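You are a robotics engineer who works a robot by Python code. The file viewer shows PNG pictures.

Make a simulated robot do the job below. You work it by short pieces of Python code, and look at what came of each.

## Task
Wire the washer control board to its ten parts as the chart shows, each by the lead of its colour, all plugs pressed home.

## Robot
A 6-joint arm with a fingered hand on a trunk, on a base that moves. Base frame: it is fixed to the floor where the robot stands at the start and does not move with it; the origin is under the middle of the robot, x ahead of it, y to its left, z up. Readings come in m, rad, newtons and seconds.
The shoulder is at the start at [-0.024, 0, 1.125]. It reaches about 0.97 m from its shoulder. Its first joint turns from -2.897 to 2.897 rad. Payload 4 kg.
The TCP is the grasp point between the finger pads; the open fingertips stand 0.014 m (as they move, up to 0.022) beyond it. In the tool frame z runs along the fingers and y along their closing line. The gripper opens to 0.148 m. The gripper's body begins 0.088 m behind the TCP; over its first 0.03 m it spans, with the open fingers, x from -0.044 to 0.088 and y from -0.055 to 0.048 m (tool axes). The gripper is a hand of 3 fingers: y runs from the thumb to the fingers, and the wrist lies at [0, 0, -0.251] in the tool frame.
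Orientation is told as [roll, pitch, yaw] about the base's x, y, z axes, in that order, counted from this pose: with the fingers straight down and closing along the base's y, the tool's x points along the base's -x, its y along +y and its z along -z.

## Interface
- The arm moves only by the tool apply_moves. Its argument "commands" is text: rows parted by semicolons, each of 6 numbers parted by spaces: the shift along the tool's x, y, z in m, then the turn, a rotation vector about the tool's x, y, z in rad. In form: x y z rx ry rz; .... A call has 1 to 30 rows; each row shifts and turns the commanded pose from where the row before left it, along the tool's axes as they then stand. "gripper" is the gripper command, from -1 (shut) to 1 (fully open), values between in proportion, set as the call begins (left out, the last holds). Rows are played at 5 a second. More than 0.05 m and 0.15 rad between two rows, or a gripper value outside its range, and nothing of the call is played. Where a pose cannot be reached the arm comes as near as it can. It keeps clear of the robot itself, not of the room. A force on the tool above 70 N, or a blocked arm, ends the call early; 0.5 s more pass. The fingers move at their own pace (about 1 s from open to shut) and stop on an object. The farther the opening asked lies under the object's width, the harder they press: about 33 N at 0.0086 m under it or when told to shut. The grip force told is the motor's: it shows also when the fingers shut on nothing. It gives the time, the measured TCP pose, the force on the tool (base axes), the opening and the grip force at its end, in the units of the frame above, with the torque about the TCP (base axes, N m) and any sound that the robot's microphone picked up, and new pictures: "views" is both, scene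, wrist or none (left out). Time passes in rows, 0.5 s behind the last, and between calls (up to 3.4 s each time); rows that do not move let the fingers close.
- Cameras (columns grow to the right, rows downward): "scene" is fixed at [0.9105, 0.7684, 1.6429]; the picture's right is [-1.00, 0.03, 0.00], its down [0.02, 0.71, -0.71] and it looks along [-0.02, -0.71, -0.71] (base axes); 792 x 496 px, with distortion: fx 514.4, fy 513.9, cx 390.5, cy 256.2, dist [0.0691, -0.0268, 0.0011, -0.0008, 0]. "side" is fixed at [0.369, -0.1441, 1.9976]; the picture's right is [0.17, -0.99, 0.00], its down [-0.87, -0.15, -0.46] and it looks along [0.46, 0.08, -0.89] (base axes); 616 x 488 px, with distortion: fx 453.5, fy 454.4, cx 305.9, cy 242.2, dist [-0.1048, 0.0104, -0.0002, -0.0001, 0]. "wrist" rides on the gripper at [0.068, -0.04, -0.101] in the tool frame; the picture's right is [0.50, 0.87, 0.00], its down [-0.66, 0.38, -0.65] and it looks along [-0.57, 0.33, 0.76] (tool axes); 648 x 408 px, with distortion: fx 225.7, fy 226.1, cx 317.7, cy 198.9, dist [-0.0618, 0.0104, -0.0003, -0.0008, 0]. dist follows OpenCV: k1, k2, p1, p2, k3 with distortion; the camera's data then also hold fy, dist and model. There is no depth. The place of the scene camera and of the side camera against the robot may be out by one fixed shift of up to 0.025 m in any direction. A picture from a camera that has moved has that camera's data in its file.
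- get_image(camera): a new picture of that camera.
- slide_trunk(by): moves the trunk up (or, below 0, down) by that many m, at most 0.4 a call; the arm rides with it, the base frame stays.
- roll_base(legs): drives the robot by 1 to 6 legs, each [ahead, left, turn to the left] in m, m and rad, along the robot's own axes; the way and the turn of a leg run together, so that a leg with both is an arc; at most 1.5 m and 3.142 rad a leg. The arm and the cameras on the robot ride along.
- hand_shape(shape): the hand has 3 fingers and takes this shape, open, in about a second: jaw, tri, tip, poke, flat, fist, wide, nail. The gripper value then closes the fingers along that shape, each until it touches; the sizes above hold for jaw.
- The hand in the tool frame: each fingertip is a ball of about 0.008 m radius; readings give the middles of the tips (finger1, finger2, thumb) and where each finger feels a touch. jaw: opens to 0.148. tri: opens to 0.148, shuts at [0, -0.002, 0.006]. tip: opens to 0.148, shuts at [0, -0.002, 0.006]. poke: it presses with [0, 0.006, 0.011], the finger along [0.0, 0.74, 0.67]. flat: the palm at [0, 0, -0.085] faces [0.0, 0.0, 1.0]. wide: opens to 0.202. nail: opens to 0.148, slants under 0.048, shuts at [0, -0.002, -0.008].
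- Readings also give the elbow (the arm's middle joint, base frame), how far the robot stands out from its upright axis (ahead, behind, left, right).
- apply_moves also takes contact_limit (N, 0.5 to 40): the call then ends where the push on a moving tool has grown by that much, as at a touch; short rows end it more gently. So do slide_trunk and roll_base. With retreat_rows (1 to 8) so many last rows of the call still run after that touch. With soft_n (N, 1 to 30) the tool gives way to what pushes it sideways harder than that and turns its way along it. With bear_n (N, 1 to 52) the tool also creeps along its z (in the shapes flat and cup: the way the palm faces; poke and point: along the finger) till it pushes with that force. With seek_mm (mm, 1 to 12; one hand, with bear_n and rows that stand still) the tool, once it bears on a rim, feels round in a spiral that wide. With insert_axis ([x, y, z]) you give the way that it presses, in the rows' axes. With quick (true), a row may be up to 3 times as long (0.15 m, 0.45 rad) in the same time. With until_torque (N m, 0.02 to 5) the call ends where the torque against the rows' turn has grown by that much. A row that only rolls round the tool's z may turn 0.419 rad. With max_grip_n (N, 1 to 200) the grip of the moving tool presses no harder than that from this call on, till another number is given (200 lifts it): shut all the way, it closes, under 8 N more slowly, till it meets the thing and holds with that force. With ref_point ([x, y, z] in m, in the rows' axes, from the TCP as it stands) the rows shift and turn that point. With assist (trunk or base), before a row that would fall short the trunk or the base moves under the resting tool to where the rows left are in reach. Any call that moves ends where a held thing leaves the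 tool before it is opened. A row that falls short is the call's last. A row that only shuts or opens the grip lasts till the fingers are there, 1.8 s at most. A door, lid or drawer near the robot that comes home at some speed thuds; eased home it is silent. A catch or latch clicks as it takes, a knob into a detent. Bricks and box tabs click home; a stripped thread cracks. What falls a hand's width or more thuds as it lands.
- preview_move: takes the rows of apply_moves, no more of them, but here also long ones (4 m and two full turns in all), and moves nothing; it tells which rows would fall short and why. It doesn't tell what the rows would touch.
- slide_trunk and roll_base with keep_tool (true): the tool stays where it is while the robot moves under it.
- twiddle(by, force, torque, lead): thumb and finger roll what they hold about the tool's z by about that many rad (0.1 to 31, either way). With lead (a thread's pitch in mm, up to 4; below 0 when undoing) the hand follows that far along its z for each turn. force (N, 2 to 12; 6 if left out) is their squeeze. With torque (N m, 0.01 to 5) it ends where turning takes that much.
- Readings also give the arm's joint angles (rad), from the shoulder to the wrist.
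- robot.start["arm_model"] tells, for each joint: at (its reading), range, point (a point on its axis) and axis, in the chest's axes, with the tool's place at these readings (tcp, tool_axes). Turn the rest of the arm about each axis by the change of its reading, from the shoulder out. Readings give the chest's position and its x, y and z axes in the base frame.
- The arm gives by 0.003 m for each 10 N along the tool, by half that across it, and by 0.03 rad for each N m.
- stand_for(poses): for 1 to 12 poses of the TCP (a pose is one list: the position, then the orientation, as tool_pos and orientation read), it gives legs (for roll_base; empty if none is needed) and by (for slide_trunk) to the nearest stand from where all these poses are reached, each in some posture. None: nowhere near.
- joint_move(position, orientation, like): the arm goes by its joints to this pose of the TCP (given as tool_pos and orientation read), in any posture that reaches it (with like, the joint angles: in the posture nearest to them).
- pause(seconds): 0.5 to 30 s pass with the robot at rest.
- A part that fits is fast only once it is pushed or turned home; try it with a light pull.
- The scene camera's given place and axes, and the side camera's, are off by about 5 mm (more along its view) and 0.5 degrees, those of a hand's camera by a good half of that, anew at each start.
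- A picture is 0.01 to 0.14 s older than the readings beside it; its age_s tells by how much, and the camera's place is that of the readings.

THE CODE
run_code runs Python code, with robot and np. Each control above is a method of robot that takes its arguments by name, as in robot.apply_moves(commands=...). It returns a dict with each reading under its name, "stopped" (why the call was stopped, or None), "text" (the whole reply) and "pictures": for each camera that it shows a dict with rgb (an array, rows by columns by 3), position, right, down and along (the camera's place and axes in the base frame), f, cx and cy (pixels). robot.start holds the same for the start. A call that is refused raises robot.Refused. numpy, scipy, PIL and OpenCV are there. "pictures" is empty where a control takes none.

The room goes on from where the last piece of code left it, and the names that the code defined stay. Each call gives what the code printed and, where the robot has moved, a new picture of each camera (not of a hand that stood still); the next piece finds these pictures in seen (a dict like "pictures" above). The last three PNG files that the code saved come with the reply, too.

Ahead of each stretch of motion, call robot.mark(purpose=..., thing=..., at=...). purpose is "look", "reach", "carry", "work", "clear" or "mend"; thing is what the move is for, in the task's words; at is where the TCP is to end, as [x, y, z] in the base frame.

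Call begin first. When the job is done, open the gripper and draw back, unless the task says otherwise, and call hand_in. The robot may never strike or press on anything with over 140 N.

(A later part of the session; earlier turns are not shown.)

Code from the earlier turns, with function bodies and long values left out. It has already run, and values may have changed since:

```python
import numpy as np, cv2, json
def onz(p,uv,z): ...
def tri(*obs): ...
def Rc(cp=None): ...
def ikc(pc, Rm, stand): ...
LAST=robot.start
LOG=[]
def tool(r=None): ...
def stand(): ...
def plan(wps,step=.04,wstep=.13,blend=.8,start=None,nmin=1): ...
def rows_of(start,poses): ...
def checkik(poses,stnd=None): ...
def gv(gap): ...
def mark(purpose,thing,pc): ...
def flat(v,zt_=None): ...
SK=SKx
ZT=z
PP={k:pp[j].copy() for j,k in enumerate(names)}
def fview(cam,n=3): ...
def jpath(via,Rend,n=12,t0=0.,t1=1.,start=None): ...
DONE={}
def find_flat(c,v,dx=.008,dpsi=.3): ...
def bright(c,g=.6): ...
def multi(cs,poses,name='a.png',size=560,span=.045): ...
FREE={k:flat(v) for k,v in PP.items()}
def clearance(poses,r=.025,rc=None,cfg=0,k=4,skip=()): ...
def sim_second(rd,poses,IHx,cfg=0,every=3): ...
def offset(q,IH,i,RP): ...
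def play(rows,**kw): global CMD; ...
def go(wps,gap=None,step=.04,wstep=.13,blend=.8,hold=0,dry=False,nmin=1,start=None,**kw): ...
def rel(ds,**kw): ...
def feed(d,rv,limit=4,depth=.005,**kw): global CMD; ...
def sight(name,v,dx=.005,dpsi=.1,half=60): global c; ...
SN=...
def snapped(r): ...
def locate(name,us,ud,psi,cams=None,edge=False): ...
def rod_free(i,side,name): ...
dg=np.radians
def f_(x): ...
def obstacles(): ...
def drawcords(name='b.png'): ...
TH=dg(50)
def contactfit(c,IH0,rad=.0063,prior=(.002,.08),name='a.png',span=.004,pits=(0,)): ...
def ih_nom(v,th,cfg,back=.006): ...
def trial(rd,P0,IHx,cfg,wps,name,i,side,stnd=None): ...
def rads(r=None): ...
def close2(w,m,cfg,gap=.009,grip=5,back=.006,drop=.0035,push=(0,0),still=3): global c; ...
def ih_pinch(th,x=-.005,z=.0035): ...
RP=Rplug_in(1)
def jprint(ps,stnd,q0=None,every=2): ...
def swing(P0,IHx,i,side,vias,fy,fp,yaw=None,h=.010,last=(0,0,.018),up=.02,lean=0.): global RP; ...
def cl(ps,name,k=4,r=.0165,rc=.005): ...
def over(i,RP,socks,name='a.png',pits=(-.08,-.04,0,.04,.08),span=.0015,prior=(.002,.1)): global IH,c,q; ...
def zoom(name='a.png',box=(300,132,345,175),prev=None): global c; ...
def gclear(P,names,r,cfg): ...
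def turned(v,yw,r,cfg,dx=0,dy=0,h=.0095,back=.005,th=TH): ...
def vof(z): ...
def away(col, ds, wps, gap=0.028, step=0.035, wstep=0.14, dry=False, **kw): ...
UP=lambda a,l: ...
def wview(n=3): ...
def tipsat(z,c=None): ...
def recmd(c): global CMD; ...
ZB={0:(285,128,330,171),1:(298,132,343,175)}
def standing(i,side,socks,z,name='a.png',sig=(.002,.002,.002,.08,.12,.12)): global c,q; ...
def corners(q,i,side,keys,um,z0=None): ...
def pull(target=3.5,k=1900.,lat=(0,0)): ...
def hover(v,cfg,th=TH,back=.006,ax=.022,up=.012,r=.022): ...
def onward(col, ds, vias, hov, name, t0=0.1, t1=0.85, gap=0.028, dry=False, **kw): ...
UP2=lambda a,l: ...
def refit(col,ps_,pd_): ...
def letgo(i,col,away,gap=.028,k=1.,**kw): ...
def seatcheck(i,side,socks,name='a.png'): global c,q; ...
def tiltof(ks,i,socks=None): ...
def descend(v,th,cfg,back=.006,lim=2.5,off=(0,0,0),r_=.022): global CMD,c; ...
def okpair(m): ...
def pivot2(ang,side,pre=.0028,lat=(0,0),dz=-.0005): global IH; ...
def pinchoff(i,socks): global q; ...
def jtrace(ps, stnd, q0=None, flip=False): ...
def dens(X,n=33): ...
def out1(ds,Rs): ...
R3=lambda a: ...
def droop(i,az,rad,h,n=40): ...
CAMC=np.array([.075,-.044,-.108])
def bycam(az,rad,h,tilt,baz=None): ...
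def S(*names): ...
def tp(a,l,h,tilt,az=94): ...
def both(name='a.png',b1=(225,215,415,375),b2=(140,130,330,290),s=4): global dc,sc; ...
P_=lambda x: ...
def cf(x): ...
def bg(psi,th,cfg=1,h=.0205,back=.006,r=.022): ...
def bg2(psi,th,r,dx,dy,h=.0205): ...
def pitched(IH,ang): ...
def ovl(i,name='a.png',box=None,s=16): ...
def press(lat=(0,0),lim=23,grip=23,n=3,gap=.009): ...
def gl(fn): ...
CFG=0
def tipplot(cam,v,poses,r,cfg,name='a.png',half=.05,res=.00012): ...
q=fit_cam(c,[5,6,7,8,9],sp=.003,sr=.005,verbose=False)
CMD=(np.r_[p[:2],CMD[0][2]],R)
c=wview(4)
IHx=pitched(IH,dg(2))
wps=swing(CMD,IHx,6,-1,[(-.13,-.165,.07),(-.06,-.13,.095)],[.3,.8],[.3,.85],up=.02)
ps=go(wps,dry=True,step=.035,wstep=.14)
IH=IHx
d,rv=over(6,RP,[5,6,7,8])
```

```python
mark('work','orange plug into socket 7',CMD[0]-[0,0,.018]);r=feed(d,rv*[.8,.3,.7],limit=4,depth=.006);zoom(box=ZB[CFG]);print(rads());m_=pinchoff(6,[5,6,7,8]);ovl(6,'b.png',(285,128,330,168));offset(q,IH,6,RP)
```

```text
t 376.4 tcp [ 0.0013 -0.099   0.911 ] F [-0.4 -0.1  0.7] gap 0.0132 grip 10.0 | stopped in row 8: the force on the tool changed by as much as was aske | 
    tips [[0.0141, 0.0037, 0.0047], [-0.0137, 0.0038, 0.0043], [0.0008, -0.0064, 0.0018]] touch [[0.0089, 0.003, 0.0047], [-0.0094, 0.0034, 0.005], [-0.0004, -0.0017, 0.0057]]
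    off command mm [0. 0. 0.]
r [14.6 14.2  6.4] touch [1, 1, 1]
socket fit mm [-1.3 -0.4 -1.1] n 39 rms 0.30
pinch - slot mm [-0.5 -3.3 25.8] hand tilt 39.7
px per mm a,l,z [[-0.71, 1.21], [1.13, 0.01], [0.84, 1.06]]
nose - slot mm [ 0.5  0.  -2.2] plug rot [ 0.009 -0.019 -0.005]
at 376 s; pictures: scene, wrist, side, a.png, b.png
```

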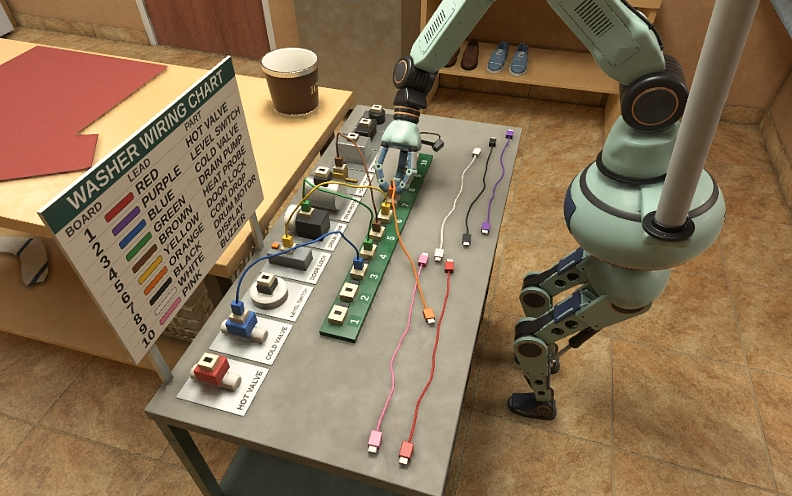

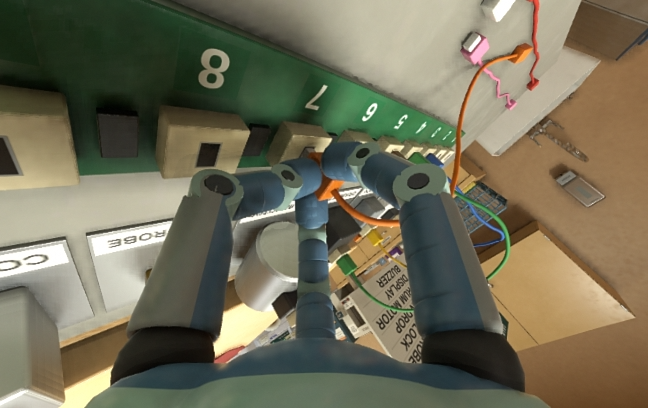

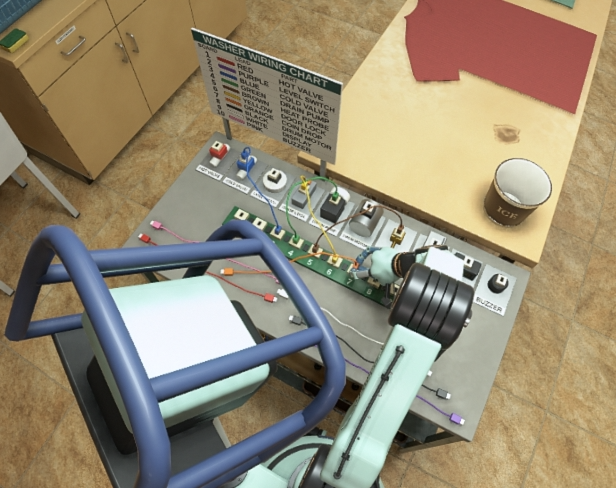

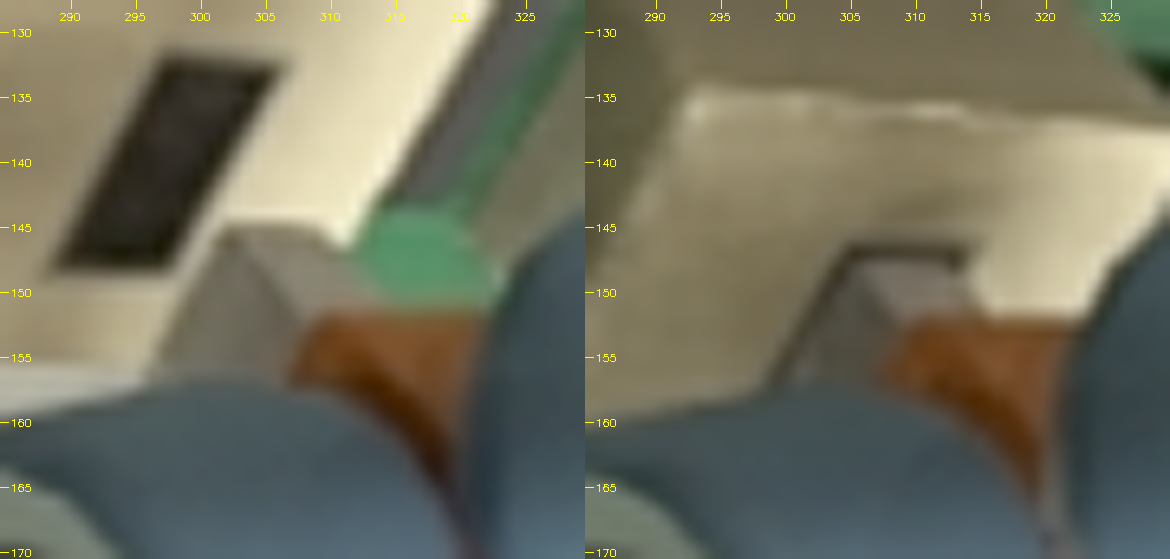

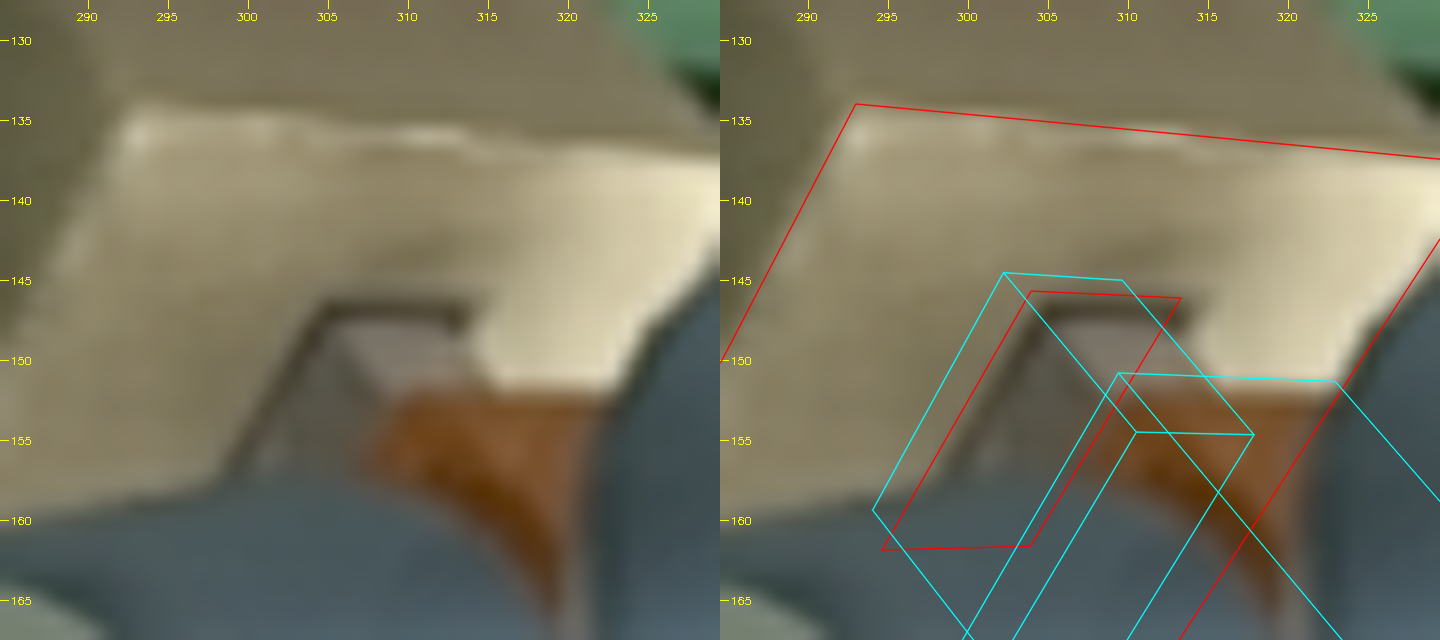

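```python
def press0(lat=(0,0),d1=.006,d2=.010,g1=18,g2=30):
    r=rel([[lat[0],lat[1],-d1/2],[0,0,-d1/2]],gripper=gv(.007),max_grip_n=g1);print('snap',snapped(r),rads())
    if snapped(r): return r
    r=rel([[0,0,-d2/3]]*3,contact_limit=19,gripper=gv(.005),max_grip_n=g2);print('snap',snapped(r),rads());return r
r=press0();ok=snapped(r);zoom(box=ZB[CFG]);m_=pinchoff(6,[5,6,7,8])
```

```text
t 377.2 tcp [ 0.0003 -0.0999  0.9085] F [-0.5 -0.5  7.7] gap 0.0139 grip 17.9 |  | 
    tips [[0.0125, 0.003, 0.005], [-0.0143, 0.0026, 0.0043], [-0.0001, -0.0034, 0.0016]] touch [[0.0083, 0.0024, 0.0045], [-0.0092, 0.0025, 0.0057], [0.0017, -0.0014, 0.0056]]
    off command mm [-1.  -0.9  3.5]
snap False r [12.9 14.5  3.4] touch [1, 1, 1]
t 378.1 tcp [-0.0015 -0.1013  0.9014] F [ 1.2 -4.1 13.9] gap 0.0145 grip 29.5 |  | snap
    tips [[0.0119, 0.0032, 0.0036], [-0.014, 0.0024, 0.0035], [-0.0004, -0.0023, -0.0007]] touch [[0.0093, 0.0032, 0.0047], [-0.0097, 0.0031, 0.0039], [0.0008, -0.0008, 0.0059]]
    heard: snap
    off command mm [-2.8 -2.3  6.4]
snap True r [12.3 14.2  2.3] touch [1, 1, 1]
socket fit mm [ 1.1 -0.1  0.3] n 14 rms 0.38
pinch - slot mm [ 0.1 -6.  16.8] hand tilt 39.8
at 378 s; pictures: scene, wrist, side, a.png
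```

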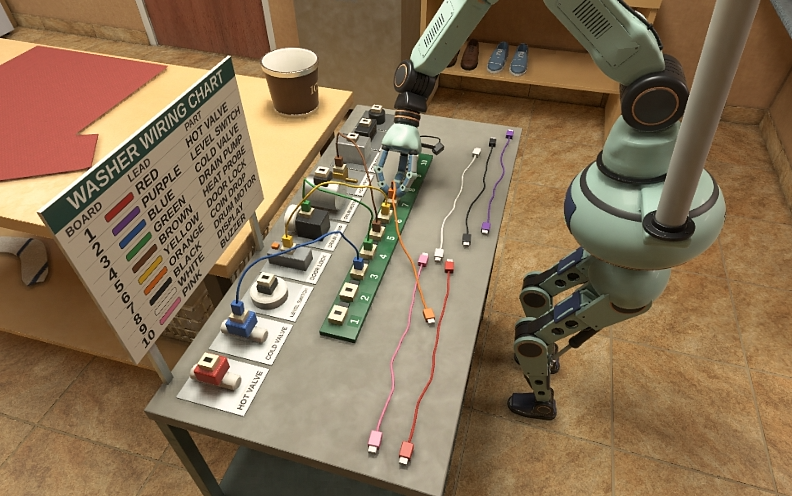

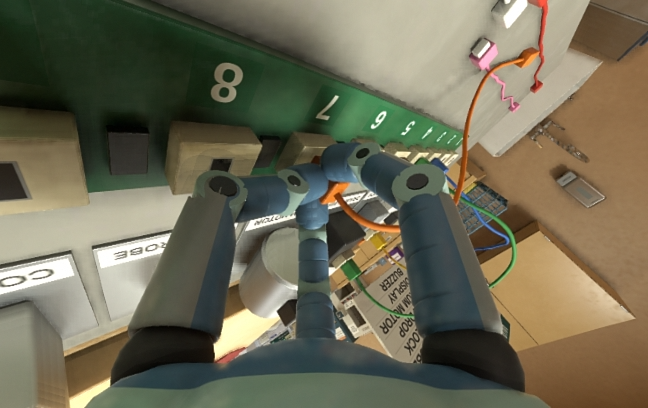

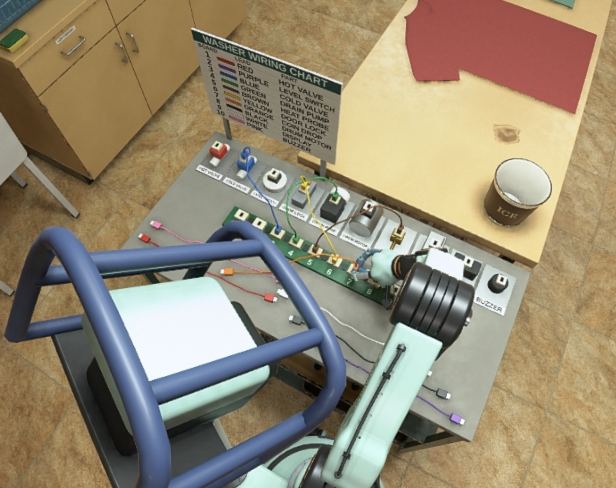

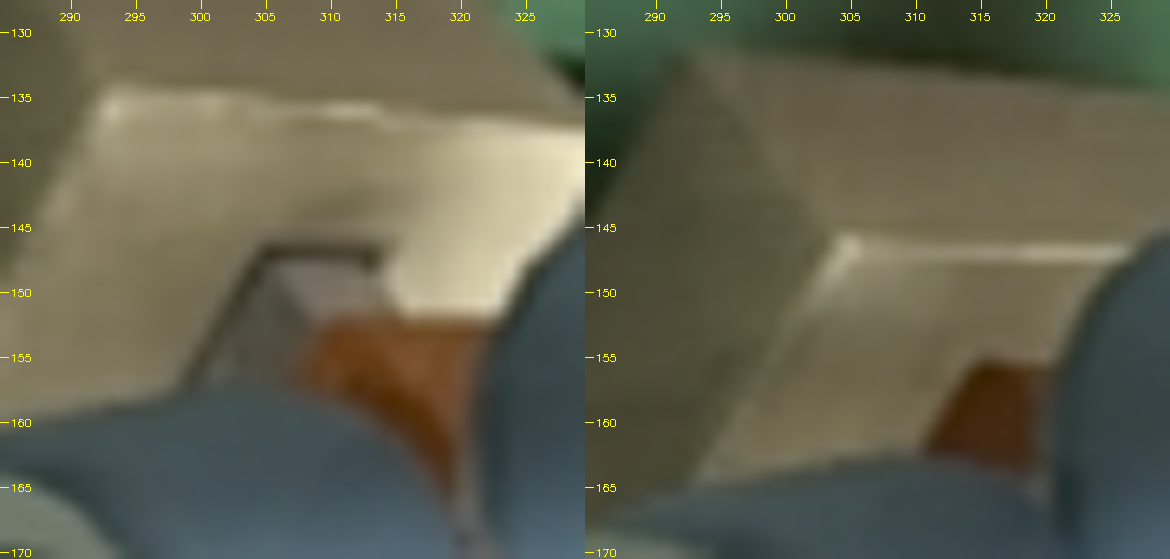

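```python
def pull2(target=4,k=1900.,lat=(0,0),**kw):
    F=(Rc().T@np.array(LAST.get('mean force',LAST['wrist_force'])))[2];dz=(F+target)/k;n=int(np.ceil(dz/.003))
    r=rel([[lat[0]/n,lat[1]/n,dz/n]]*n+[[0,0,0]]*2,contact_limit=float(min(40,F+target+4)),**kw);print(rads());return r
r=pull2(4,gripper=gv(.007),max_grip_n=18);zoom(box=ZB[CFG]);m_=pinchoff(6,[5,6,7,8])
```

```text
t 379.5 tcp [ 0.001  -0.099   0.9046] F [-0.9 -3.3 -3.2] gap 0.0134 grip 18.0 |  | 
    tips [[0.0146, 0.002, 0.0046], [-0.0138, 0.0019, 0.0048], [-0.0001, -0.0041, 0.0003]] touch [[0.0088, 0.0022, 0.0045], [-0.0088, 0.0018, 0.0036], [0.0014, -0.003, 0.0084]]
    off command mm [-0.3 -0.   0.2]
r [14.7 13.9  4.1] touch [1, 1, 1]
socket fit mm [-0.7 -0.7 -1. ] n 15 rms 0.30
pinch - slot mm [-0.7 -4.7 17.5] hand tilt 39.6
at 380 s; pictures: scene, wrist, side, a.png
```

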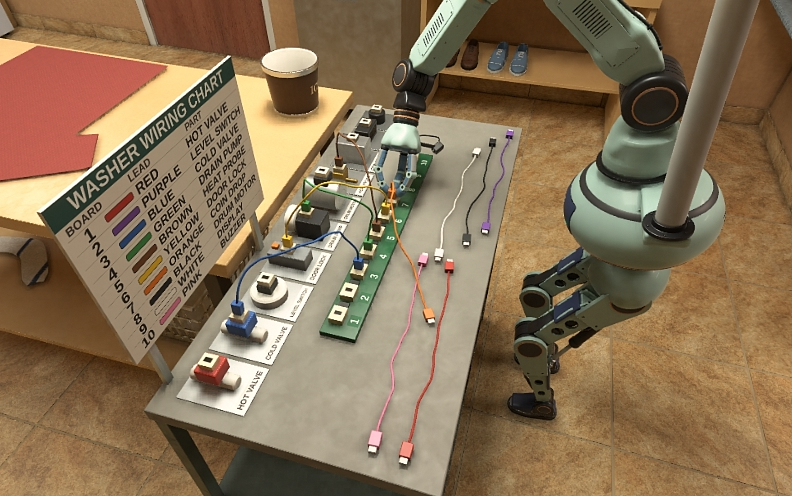

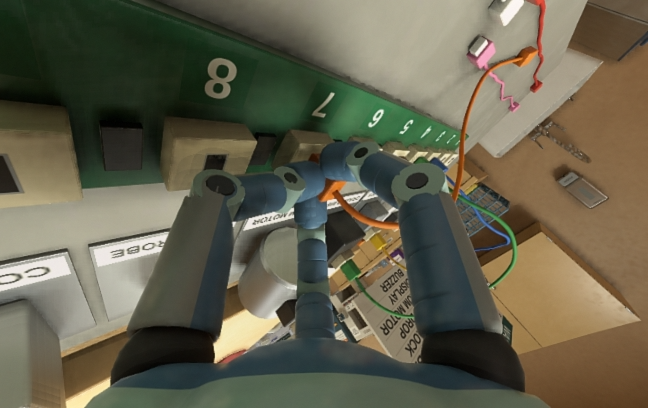

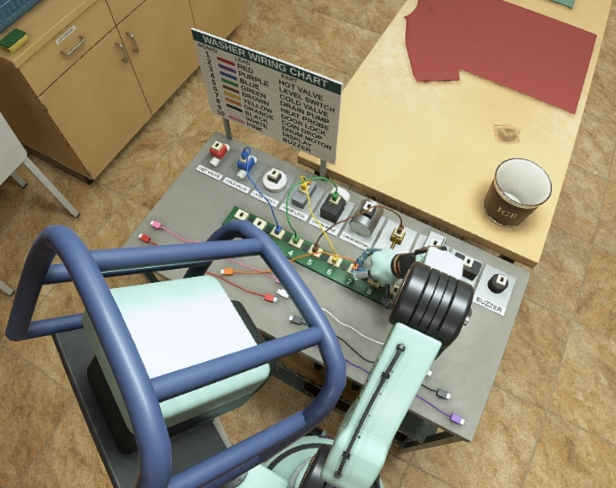

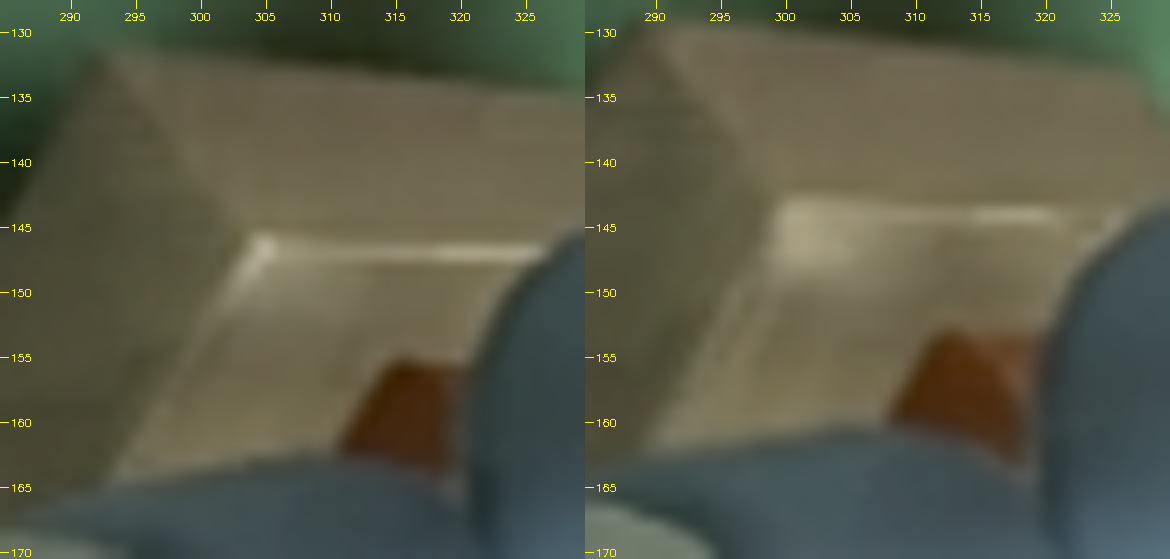

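```python
DONE[6]='orange';sc=fview('scene',5);dc=fview('side',5)
v=locate('orangeL',(430,313),(227,271),2.0)
for nm in('whiteL','whiteR','pinkR','redR','blackL','blackR'):
    try:
        PP[nm]=find_flat(sc,PP[nm],dx=.024,dpsi=.3);FREE[nm]=flat(PP[nm])
    except Exception as e: print(nm,e)
rd=rod_free(6,-1,'orangeL');drawcords()
```

```text
top at [-0.1648  0.2129  0.0134]
pose [-0.1619  0.212   0.006 ] nose dir [-0.4646  0.8854  0.0109] psi 2.054 width dir [-0.8854 -0.4643 -0.0236] rms 0.55
flat [-0.1438  0.0446  1.6724] moved [ 0.0021 -0.0231  0.0189]
flat [-0.1531 -0.3592 -1.6645] moved [-0.002  -0.0234 -0.2549]
flat [-0.1159  0.0729 -1.5268] moved [ 0.0007 -0.0003  0.0041]
flat [-0.1733  0.0759 -1.4132] moved [0.0001 0.     0.0022]
flat [-0.1916 -0.0174  1.7262] moved [0.0015 0.0024 0.1618]
flat [-0.1867 -0.4199 -1.4619] moved [-0.0001  0.0036  0.0735]
tw0 0.48
at 380 s; pictures: a.png, b.png
```

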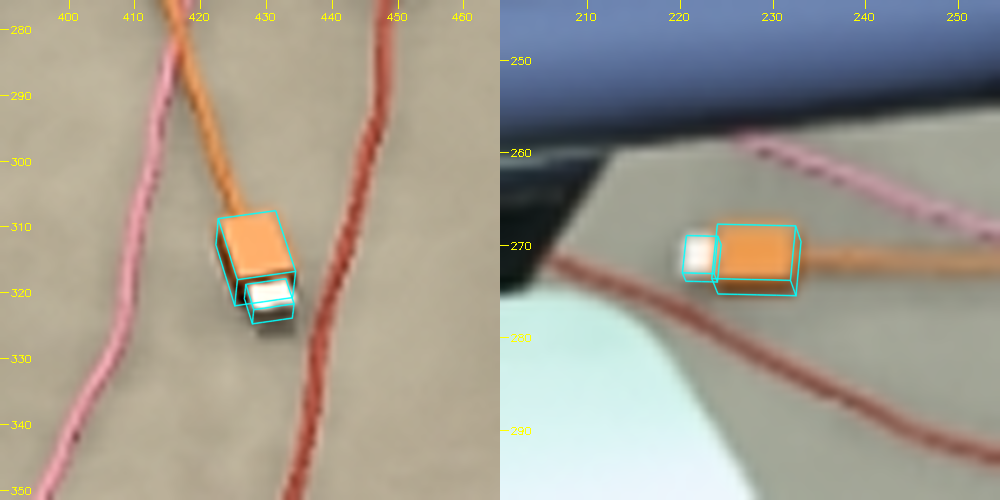

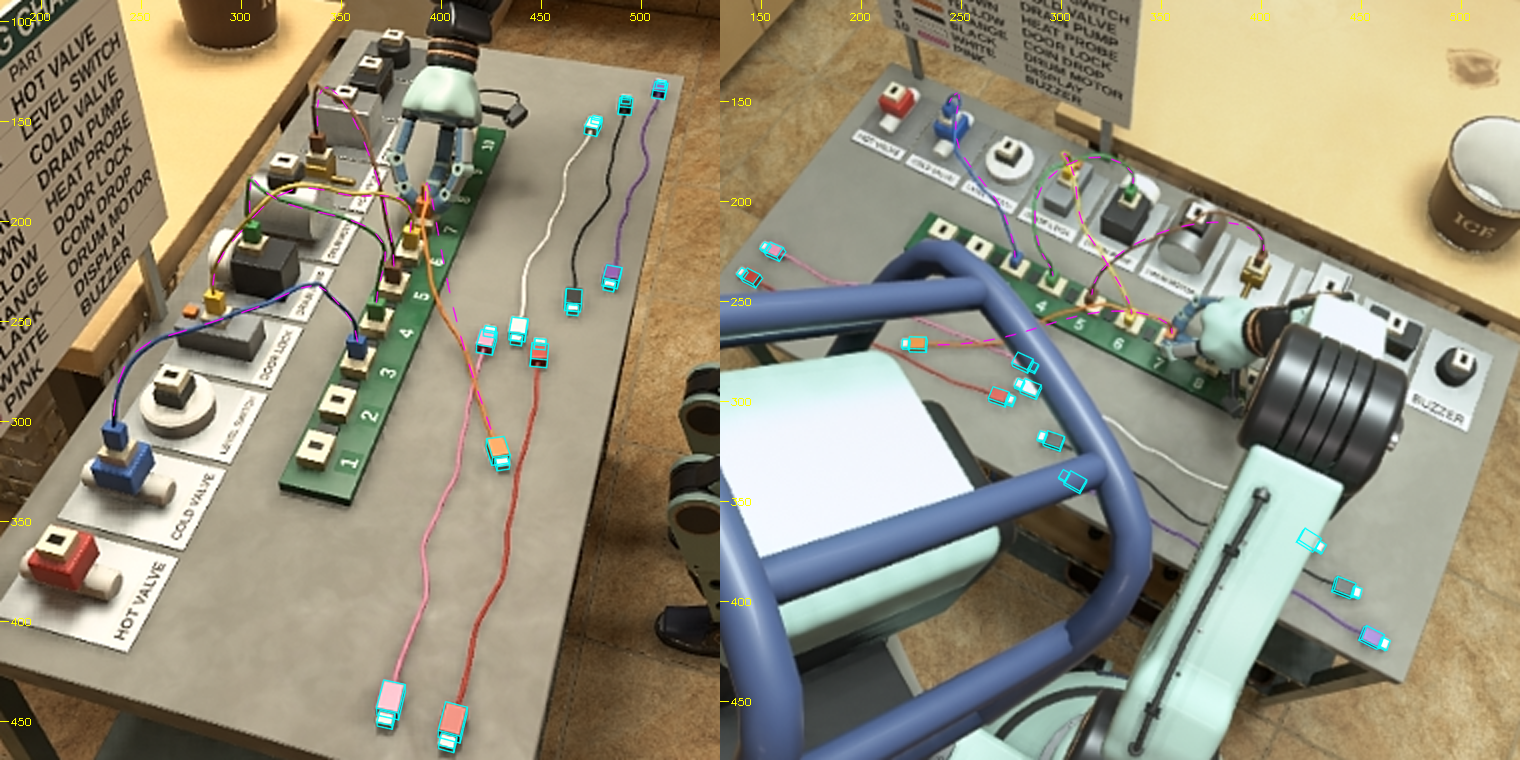

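```python
v=PP['orangeL'];P0,IHx=ih_nom(v,TH,0,back=.006);print(ikc(*P0,stand())[0][0].round(2),cl([P0],'orangeL',r=.022,rc=None))
VO=dict(vias=[(-.185,.13,.075),(-.205,-.02,.115),(-.165,-.18,.13),(-.05,-.275,.14),(.09,-.275,.15)],fy=[.1,.32,.6,.85,.97],fp=[.3,.5,.55,.7,.92])
wps=swing(P0,IHx,17,-1,VO['vias'],VO['fy'],VO['fp'],yaw=np.pi,up=.02)
r2=trial(rd,P0,IHx,0,wps,'orangeL',17,-1)
s0,ps=plan(wps,.035,.14,.8,start=P0);jprint(ps,stand(),ikc(*P0,stand())[0][0],every=3);print(SK[17]-[0,0,ZT])
```

```text
[-0.62  0.82  0.    1.69  1.22  0.85  0.7 ] [((-1.6, 0, 0), 'table'), ((29.4, 0, 47), 'cord green'), ((32.3, 0, 47), 'cord yellow'), ((39.3, 0, 36), 'pinkR')]
28 rows margin 0.28 reach 0.666 jump 3.06 
 way [((17.6, 26, 24), 'sock17'), ((26.2, 26, 25), 'part17'), ((28.7, 0, 12), 'table'), ((43.4, 26, 32), 'sock18')] 
 home [((-1.1, 0, 24), 'sock17'), ((6.9, 0, 25), 'part17'), ((25.3, 0, 32), 'sock18')]
hand-cord mm [21 24 26 28 29 30 30 30 30 30 31 32 33 35 34 33 33 35 37 37 37 37] twist 4.22
[[0.006, -0.091, 0.08], [0.032, -0.094, 0.12], [0.067, -0.1, 0.151], [0.103, -0.116, 0.178], [0.134, -0.146, 0.197], [0.152, -0.19, 0.197], [0.156, -0.23, 0.173], [0.154, -0.249, 0.129]]
[-0.16   0.206  0.034] [-0.62  0.78  0.    1.71  1.21  0.86  0.72] 0.86
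[-0.178  0.151  0.065] [-0.69  0.59  0.    1.78  0.66  0.78  1.08] 0.79
[-0.193  0.072  0.091] [-0.72  0.42  0.    1.91  0.26  0.79  1.12] 0.65
[-0.202 -0.019  0.114] [-0.69  0.22  0.    2.14 -0.02  0.73  0.95] 0.43
[-0.183 -0.106  0.123] [-0.5   0.11  0.    2.25 -0.07  0.71  0.4 ] 0.32
[-0.154 -0.188  0.131] [-0.25  0.05  0.    2.29 -0.04  0.67 -0.27] 0.28
[-0.089 -0.243  0.137] [ 0.    0.12  0.    2.17  0.2   0.65 -1.1 ] 0.39
[-0.008 -0.275  0.143] [ 0.18  0.3   0.    1.89  0.48  0.83 -1.77] 0.67
[ 0.092 -0.273  0.146] [ 0.24  0.62  0.    1.4   0.66  1.18 -2.05] 0.82
[ 0.153 -0.263  0.107] [ 0.24  0.91  0.    1.01  0.73  1.36 -2.06] 0.65
[ 0.1534 -0.25    0.071 ]
at 380 s; pictures: none, as the robot has not moved
```

```python
def nextgrasp(col,name,v,cfg,ds,vias,t0=.1,t1=.9,gap=.028,dry=True,th=None,step=.04,wstep=.145,Pend=None):
    global CFG
    hv=hover(v,cfg,th=TH if th is None else th) if Pend is None else Pend;ds=[np.array(x,float) for x in ds];p1=CMD[0]+np.sum(ds,0)
    wps=jpath([np.array([a,l,ZT+h]) for a,l,h in vias]+[hv[0]+[0,0,.02],hv[0]],hv[1],t0=t0,t1=t1,start=(p1,CMD[1]))
    p,R=CMD;pre=[(p+np.sum(ds[:k+1],0),R) for k in range(len(ds))];s0,ps=plan(wps,step,wstep,.8,start=pre[-1]);ps=pre+ps
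    print(len(ps),'rows',checkik(ps),clearance(ps[len(ds):],r=.008+gap/2,cfg=cfg,k=5))
    if dry: return ps
    mark('clear',col+' plug',pre[-1][0]);n=len(ds);rows=rows_of(CMD,ps)+[np.zeros(6)]*2
    mark('reach',name[:-1]+' lead, plug',hv[0]);CFG=cfg;return play(rows,gripper=gv(gap))
DSR=[[0,0,.001],[0,-.002,.006],[0,-.008,.014],[-.004,-.008,.02]]
ps=nextgrasp('orange','orangeL',v,0,DSR,[(-.05,-.115,.135),(-.13,-.02,.16),(-.16,.12,.125)],t0=.05,t1=.88)
for p,R in ps[::2]: print(np.round(p-[0,0,ZT],3),'cam',np.round(p+R@CAMC-[0,0,ZT],3),clearance([(p,R)],r=.022,cfg=0,k=1))
```

```text
27 rows margin 0.45 reach 0.529 jump 0.16 [((19.2, 22, 0), 'orangeL'), ((23.1, 0, 12), 'cord orange'), ((26.2, 22, 0), 'table'), ((37.4, 0, 24), 'plug6'), ((41.0, 22, 47), 'cord yellow')]
[ 0.001 -0.099  0.046] cam [-0.075 -0.2    0.102] [((-5.7, 0, 28), 'sock7')]
[ 0.001 -0.109  0.066] cam [-0.075 -0.21   0.122] [((9.0, 0, 0), 'cord orange')]
[-0.015 -0.116  0.098] cam [-0.091 -0.218  0.154] [((23.1, 0, 12), 'cord orange')]
[-0.044 -0.114  0.128] cam [-0.125 -0.202  0.198] [((42.8, 0, 12), 'cord orange')]
[-0.068 -0.093  0.141] cam [-0.148 -0.166  0.227] [((48.6, 0, 12), 'cord orange')]
[-0.092 -0.065  0.148] cam [-0.164 -0.123  0.252] [((54.6, 0, 16), 'cord orange')]
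[-0.117 -0.036  0.156] cam [-0.174 -0.081  0.274] [((66.2, 0, 16), 'cord orange')]
[-0.133 -0.004  0.156] cam [-0.17  -0.037  0.286] [((75.7, 0, 16), 'cord orange')]
[-0.141  0.032  0.147] cam [-0.153  0.009  0.283] [((77.6, 0, 16), 'cord orange')]
[-0.149  0.068  0.138] cam [-0.134  0.052  0.275] [((83.5, 0, 16), 'cord orange')]
[-0.156  0.103  0.129] cam [-0.114  0.092  0.261] [((75.4, 0, 8), 'cord green')]
[-0.158  0.136  0.113] cam [-0.09   0.125  0.233] [((68.5, 0, 11), 'cord green')]
[-0.155  0.168  0.087] cam [-0.064  0.155  0.191] [((53.6, 0, 37), 'cord green')]
[-0.152  0.194  0.047] cam [-0.061  0.181  0.15 ] [((19.2, 0, 0), 'orangeL')]
at 380 s; pictures: none, as the robot has not moved
```

```python
DSR=[[0,0,.002],[0,-.002,.008],[0,-.008,.014],[-.004,-.008,.018]]
r=nextgrasp('orange','orangeL',v,0,DSR,[(-.05,-.115,.135),(-.13,-.02,.16),(-.16,.12,.125)],t0=.05,t1=.88,dry=False)
w=sight('orangeL',v);sc=fview('scene');dc=fview('side');tiltof([sc,dc],6);
```

```text
27 rows margin 0.45 reach 0.529 jump 0.16 [((19.2, 22, 0), 'orangeL'), ((23.6, 0, 12), 'cord orange'), ((26.2, 22, 0), 'table'), ((38.0, 0, 24), 'plug6'), ((41.0, 22, 47), 'cord yellow')]
t 385.4 tcp [-0.1519  0.1932  0.9063] F [-0.2  0.3 -0.6] gap 0.0285 grip 0.0 |  | 
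    off command mm [ 0.6 -0.8 -0.7]
flat [-0.1631  0.213   2.0907] moved [-0.0013  0.001   0.0366]
pose [ 0.0014 -0.0908  0.0343] nose dir [ 0.0314 -0.0252 -0.9992] psi -0.676 width dir [-0.9981  0.0513 -0.0326] rms 0.88
   -> board socket 7 tilt a,l deg [-1.8  1.4] nose short mm -2.4
at 385 s; pictures: scene, wrist, side, a.png
```

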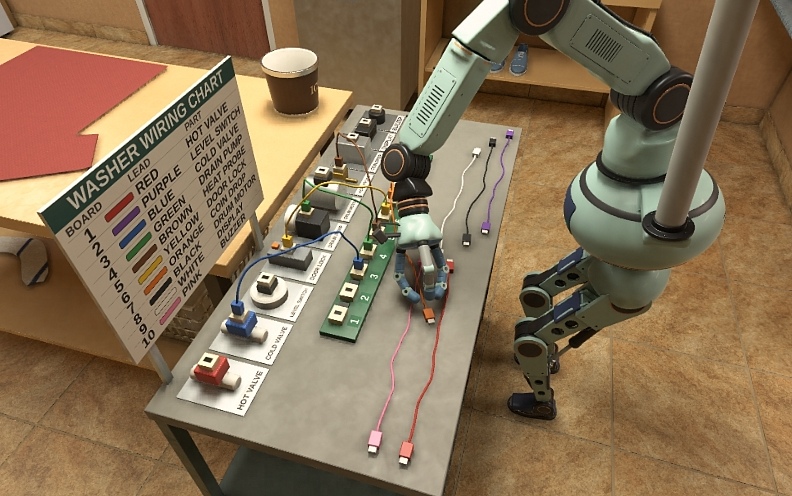

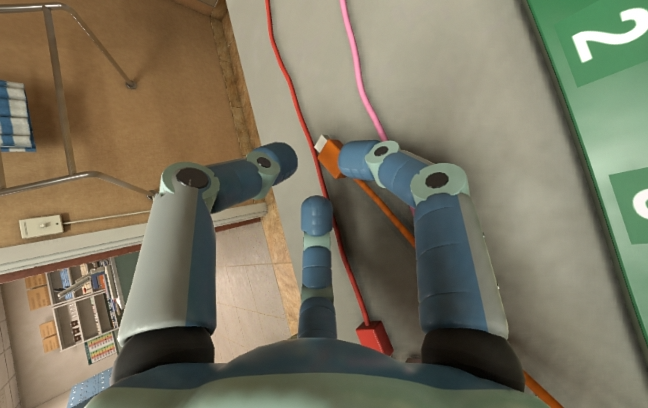

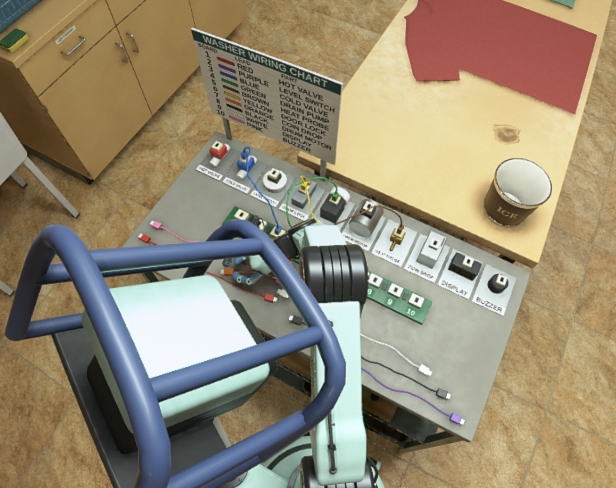

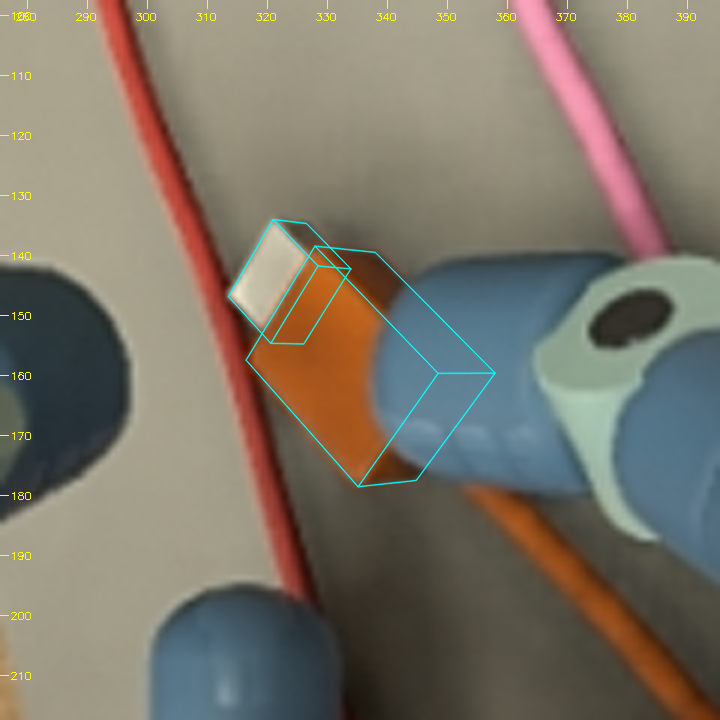

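```python
z=flat(w);print([np.round((onz(c,u,ZT+.002)-z[0])@z[1]*1e3,1).tolist() for u in((316,155),(320,172),(325,195))])
def grab(v,cfg,th=None,off=(0,0,0),drop=.0035,r_=.022):
    global IH,c
    th=TH if th is None else th
    w,m=descend(v,th,cfg,off=off,r_=r_)
    if not okpair(m): print('NOT closed');multi([dict(c,rgb=bright(c,.8))],[flat(w)],'a.png',700,.045);return w,m,False
    close2(w,m,cfg,drop=drop+max(0,m[:,2].mean()-.0045));IH=ih_pinch(th);c=wview(4);IH=contactfit(c,IH,pits=(-.08,-.04,0,.04,.08),span=.003);return w,m,True
w,m,ok=grab(w,0)
```

```text
[[20.1, 13.1, -4.0], [8.2, 20.8, -4.0], [-7.6, 31.4, -4.0]]
t 388.0 tcp [-0.1614  0.2107  0.8806] F [ 0.1 -0.1  1.5] gap 0.0285 grip 0.1 |  | 
    off command mm [-0.1  0.7  2.3]
flat [-0.1622  0.2121  2.0885] moved [ 0.0009 -0.0009 -0.0022]
pair in the plug frame mm [[-3.8, -19.0, 2.9], [-3.6, 19.3, 2.9]] r [21.6 21.6 22.4] touch []
t 389.1 tcp [-0.1608  0.2103  0.8768] F [ 0.4 -0.8  2.8] gap 0.0153 grip 5.3 |  | 
    tips [[0.0153, 0.0052, 0.0052], [-0.0145, 0.0056, 0.0048], [0.0011, -0.0106, 0.0044]] touch [[0.0089, 0.0054, 0.0049], [-0.0098, 0.0053, 0.0056], None]
    off command mm [-0.5  2.2  2. ]
r [16.2 15.5 10.7] touch [1, 1, 0]
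coarse [-0.5  0.   1. ] -0.08 in hand: theta 47.8 tips [[-5.1, -15.5, 2.6], [-4.7, 14.3, 2.3], [5.4, -1.5, 14.7]] n 84 rms 0.29 moved [-0.6 -0.3  0.3] [0.01 0.04 0.03]
at 389 s; pictures: scene, wrist, side, a.png
```

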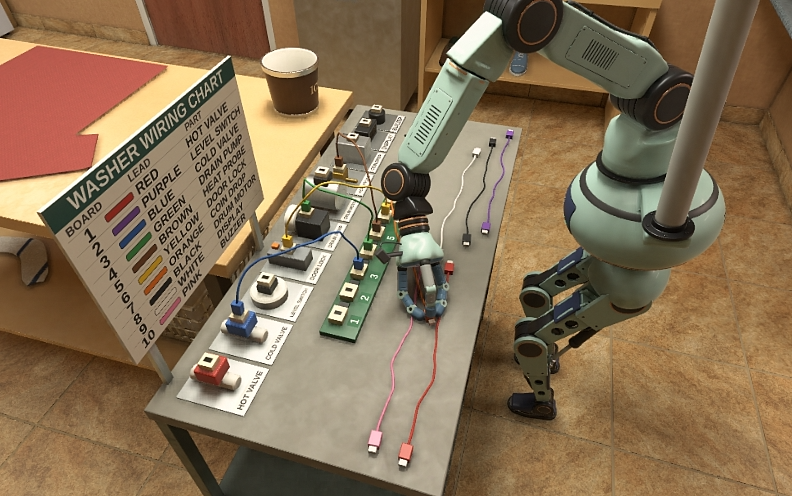

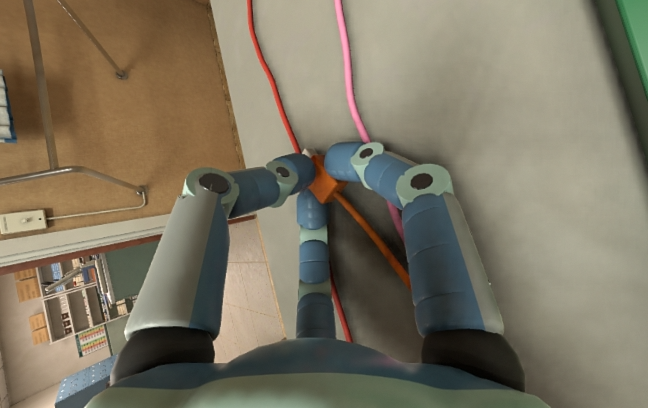

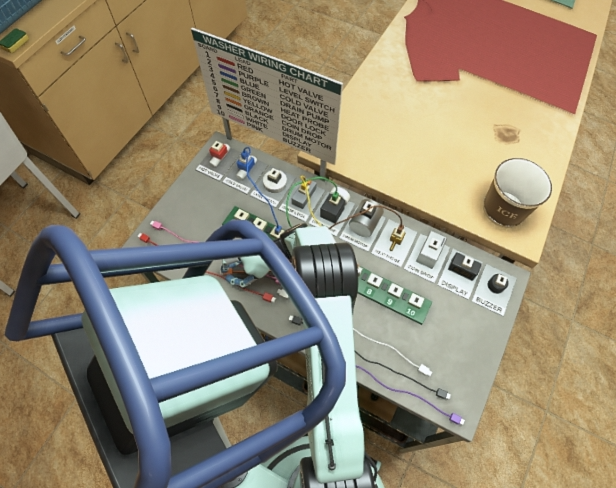

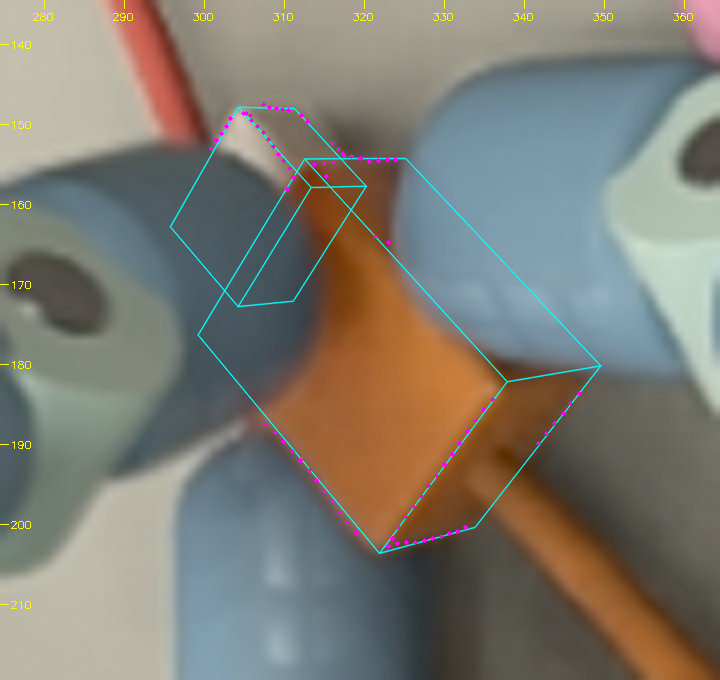

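```python
def carry2(name,i,side,vias,fy,fp,yaw=None,dth=2,grip=10,lean=0.,dry=False,rd=None,step=.035,wstep=.14,socks=None,up=.02,last=(0,0,.018),h=.010):
    global IH
    IHx=pitched(IH,dg(dth));wps=swing(CMD,IHx,i,side,vias,fy,fp,yaw=yaw,up=up,lean=lean,last=last,h=h)
    ps=go(wps,dry=True,step=step,wstep=wstep);print(cl(ps[1:],name,k=5))
    if rd is not None: r2=sim_second(rd,[CMD]+ps+[ps[-1]]*4,IHx,CFG);print(np.round(r2.curve()[2::3]-[0,0,ZT],3).tolist())
    if dry: return ps
    mark('carry',name[:-1]+' lead, plug to '+SN[i],ps[-1][0]);r=play(rows_of(CMD,ps)+[np.zeros(6)],gripper=gv(.009),max_grip_n=grip)
    FREE.pop(name,None);IH=IHx;return over(i,RP,socks)
d,rv=carry2('orangeL',17,-1,**VO,yaw=np.pi,socks=[17,18,19])
```

```text
27 rows margin 0.28 reach 0.672 jump 0.29
[((19.5, 25, 25), 'sock17'), ((25.7, 0, 12), 'table'), ((28.1, 25, 26), 'part17'), ((45.7, 25, 32), 'sock18'), ((48.8, 0, 47), 'cord green')]
t 395.5 tcp [ 0.1507 -0.259   0.9691] F [-0.9  0.1  0.4] gap 0.013 grip 9.5 |  | 
    tips [[0.0137, 0.005, 0.0055], [-0.0155, 0.0029, 0.005], [-0.0004, -0.007, 0.0017]] touch [[0.0092, 0.004, 0.0051], [-0.0089, 0.0036, 0.005], [0.0001, -0.0017, 0.007]]
    off command mm [-2.6  0.8  2.2]
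coarse [0.5 0.  1.5] 0.08 in hand: theta 53.7 tips [[-5.3, -14.5, 2.3], [-4.2, 14.8, 2.8], [-1.1, 0.2, 13.5]] n 84 rms 0.32 moved [-0.6  0.2  0.8] [ 0.05 -0.01 -0.02]
socket fit mm [-1.   1.4  0.3] n 58 rms 0.45
nose - slot mm [-2.4  2.  10.7] plug rot [ 0.054  0.021 -0.053]
at 395 s; pictures: scene, wrist, side, a.png
```

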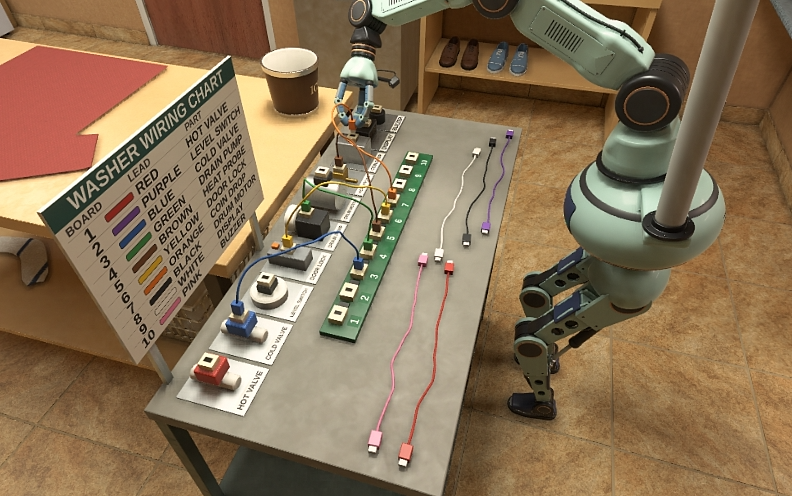

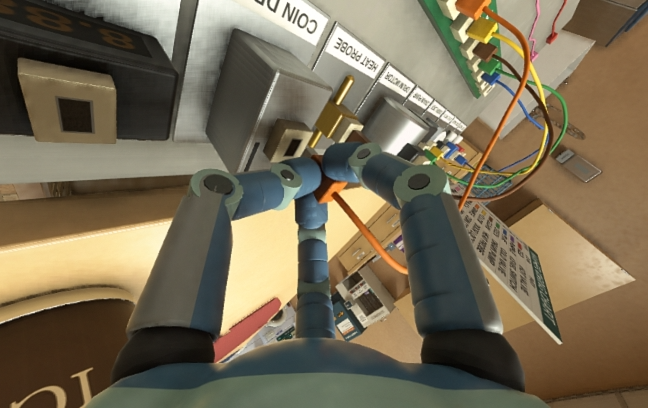

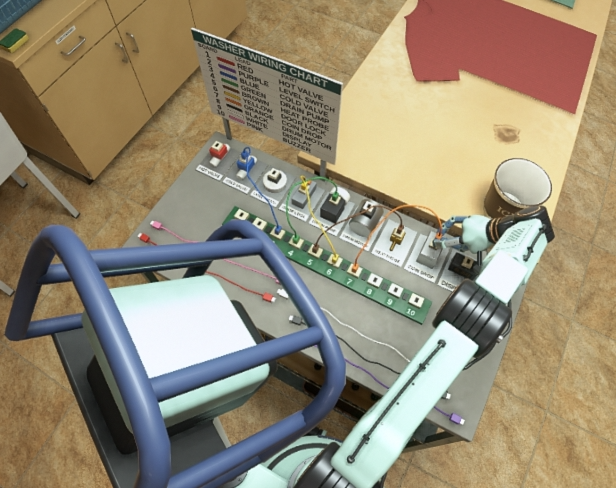

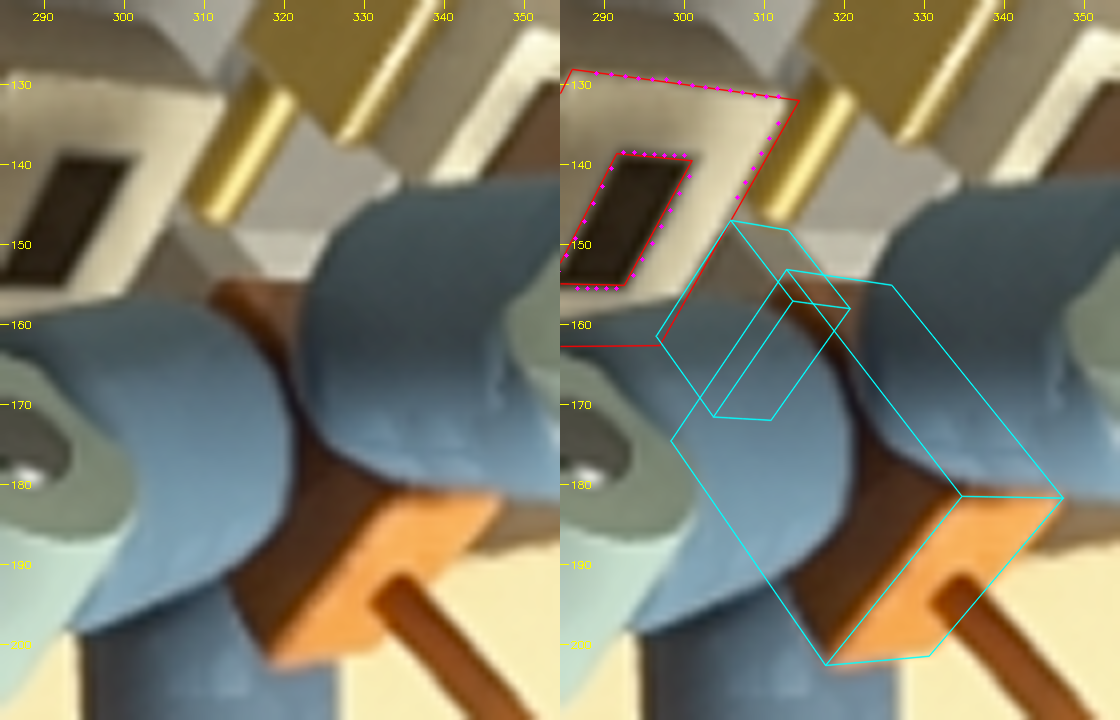

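```python
cup=tri((sc,(290,61)),(dc,(523,184)));print('cup rim',cup[0]-[0,0,ZT],cup[1],list(obstacles().keys()))
mark('work','orange plug into the coin drop',CMD[0]-[0,0,.018]);r=feed(d,rv*[.6,.3,.6],limit=4,depth=.006);zoom(box=ZB[CFG]);print(rads());m_=pinchoff(17,[17,18,19]);offset(q,IH,17,RP)
```

```text
cup rim [ 0.3732 -0.3942  0.1715] [np.float64(0.0014004565795143092), np.float64(0.0014004565795142608)] ['table', 'board', 'chart', 'postR', 'postL', 'sock0', 'sock1', 'sock2', 'plug2', 'sock3', 'plug3', 'sock4', 'plug4', 'sock5', 'plug5', 'sock6', 'plug6', 'sock7', 'sock8', 'sock9', 'sock10', 'part10', 'sock11', 'part11', 'plug11', 'sock12', 'part12', 'sock13', 'part13', 'plug13', 'sock14', 'part14', 'plug14', 'sock15', 'part15', 'sock16', 'part16', 'plug16', 'sock17', 'part17', 'sock18', 'part18', 'sock19', 'part19', 'button']
t 397.6 tcp [ 0.1541 -0.2588  0.9564] F [-0.5  0.2  1. ] gap 0.0129 grip 10.0 | stopped in row 8: the force on the tool changed by as much as was aske | 
    tips [[0.0137, 0.005, 0.0055], [-0.0139, 0.004, 0.0055], [-0.0004, -0.007, 0.0017]] touch [[0.0089, 0.0039, 0.0047], [-0.0085, 0.0036, 0.0042], [0.0002, -0.0019, 0.0062]]
    off command mm [0. 0. 0.]
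r [14.6 14.5  7. ] touch [1, 1, 1]
socket fit mm [-0.8  0.5  0.7] n 39 rms 0.49
pinch - slot mm [ 0.2 -1.9 24. ] hand tilt 37.5
nose - slot mm [ 0.7  0.6 -1.9] plug rot [ 0.02   0.01  -0.024]
at 398 s; pictures: scene, wrist, side, a.png
```

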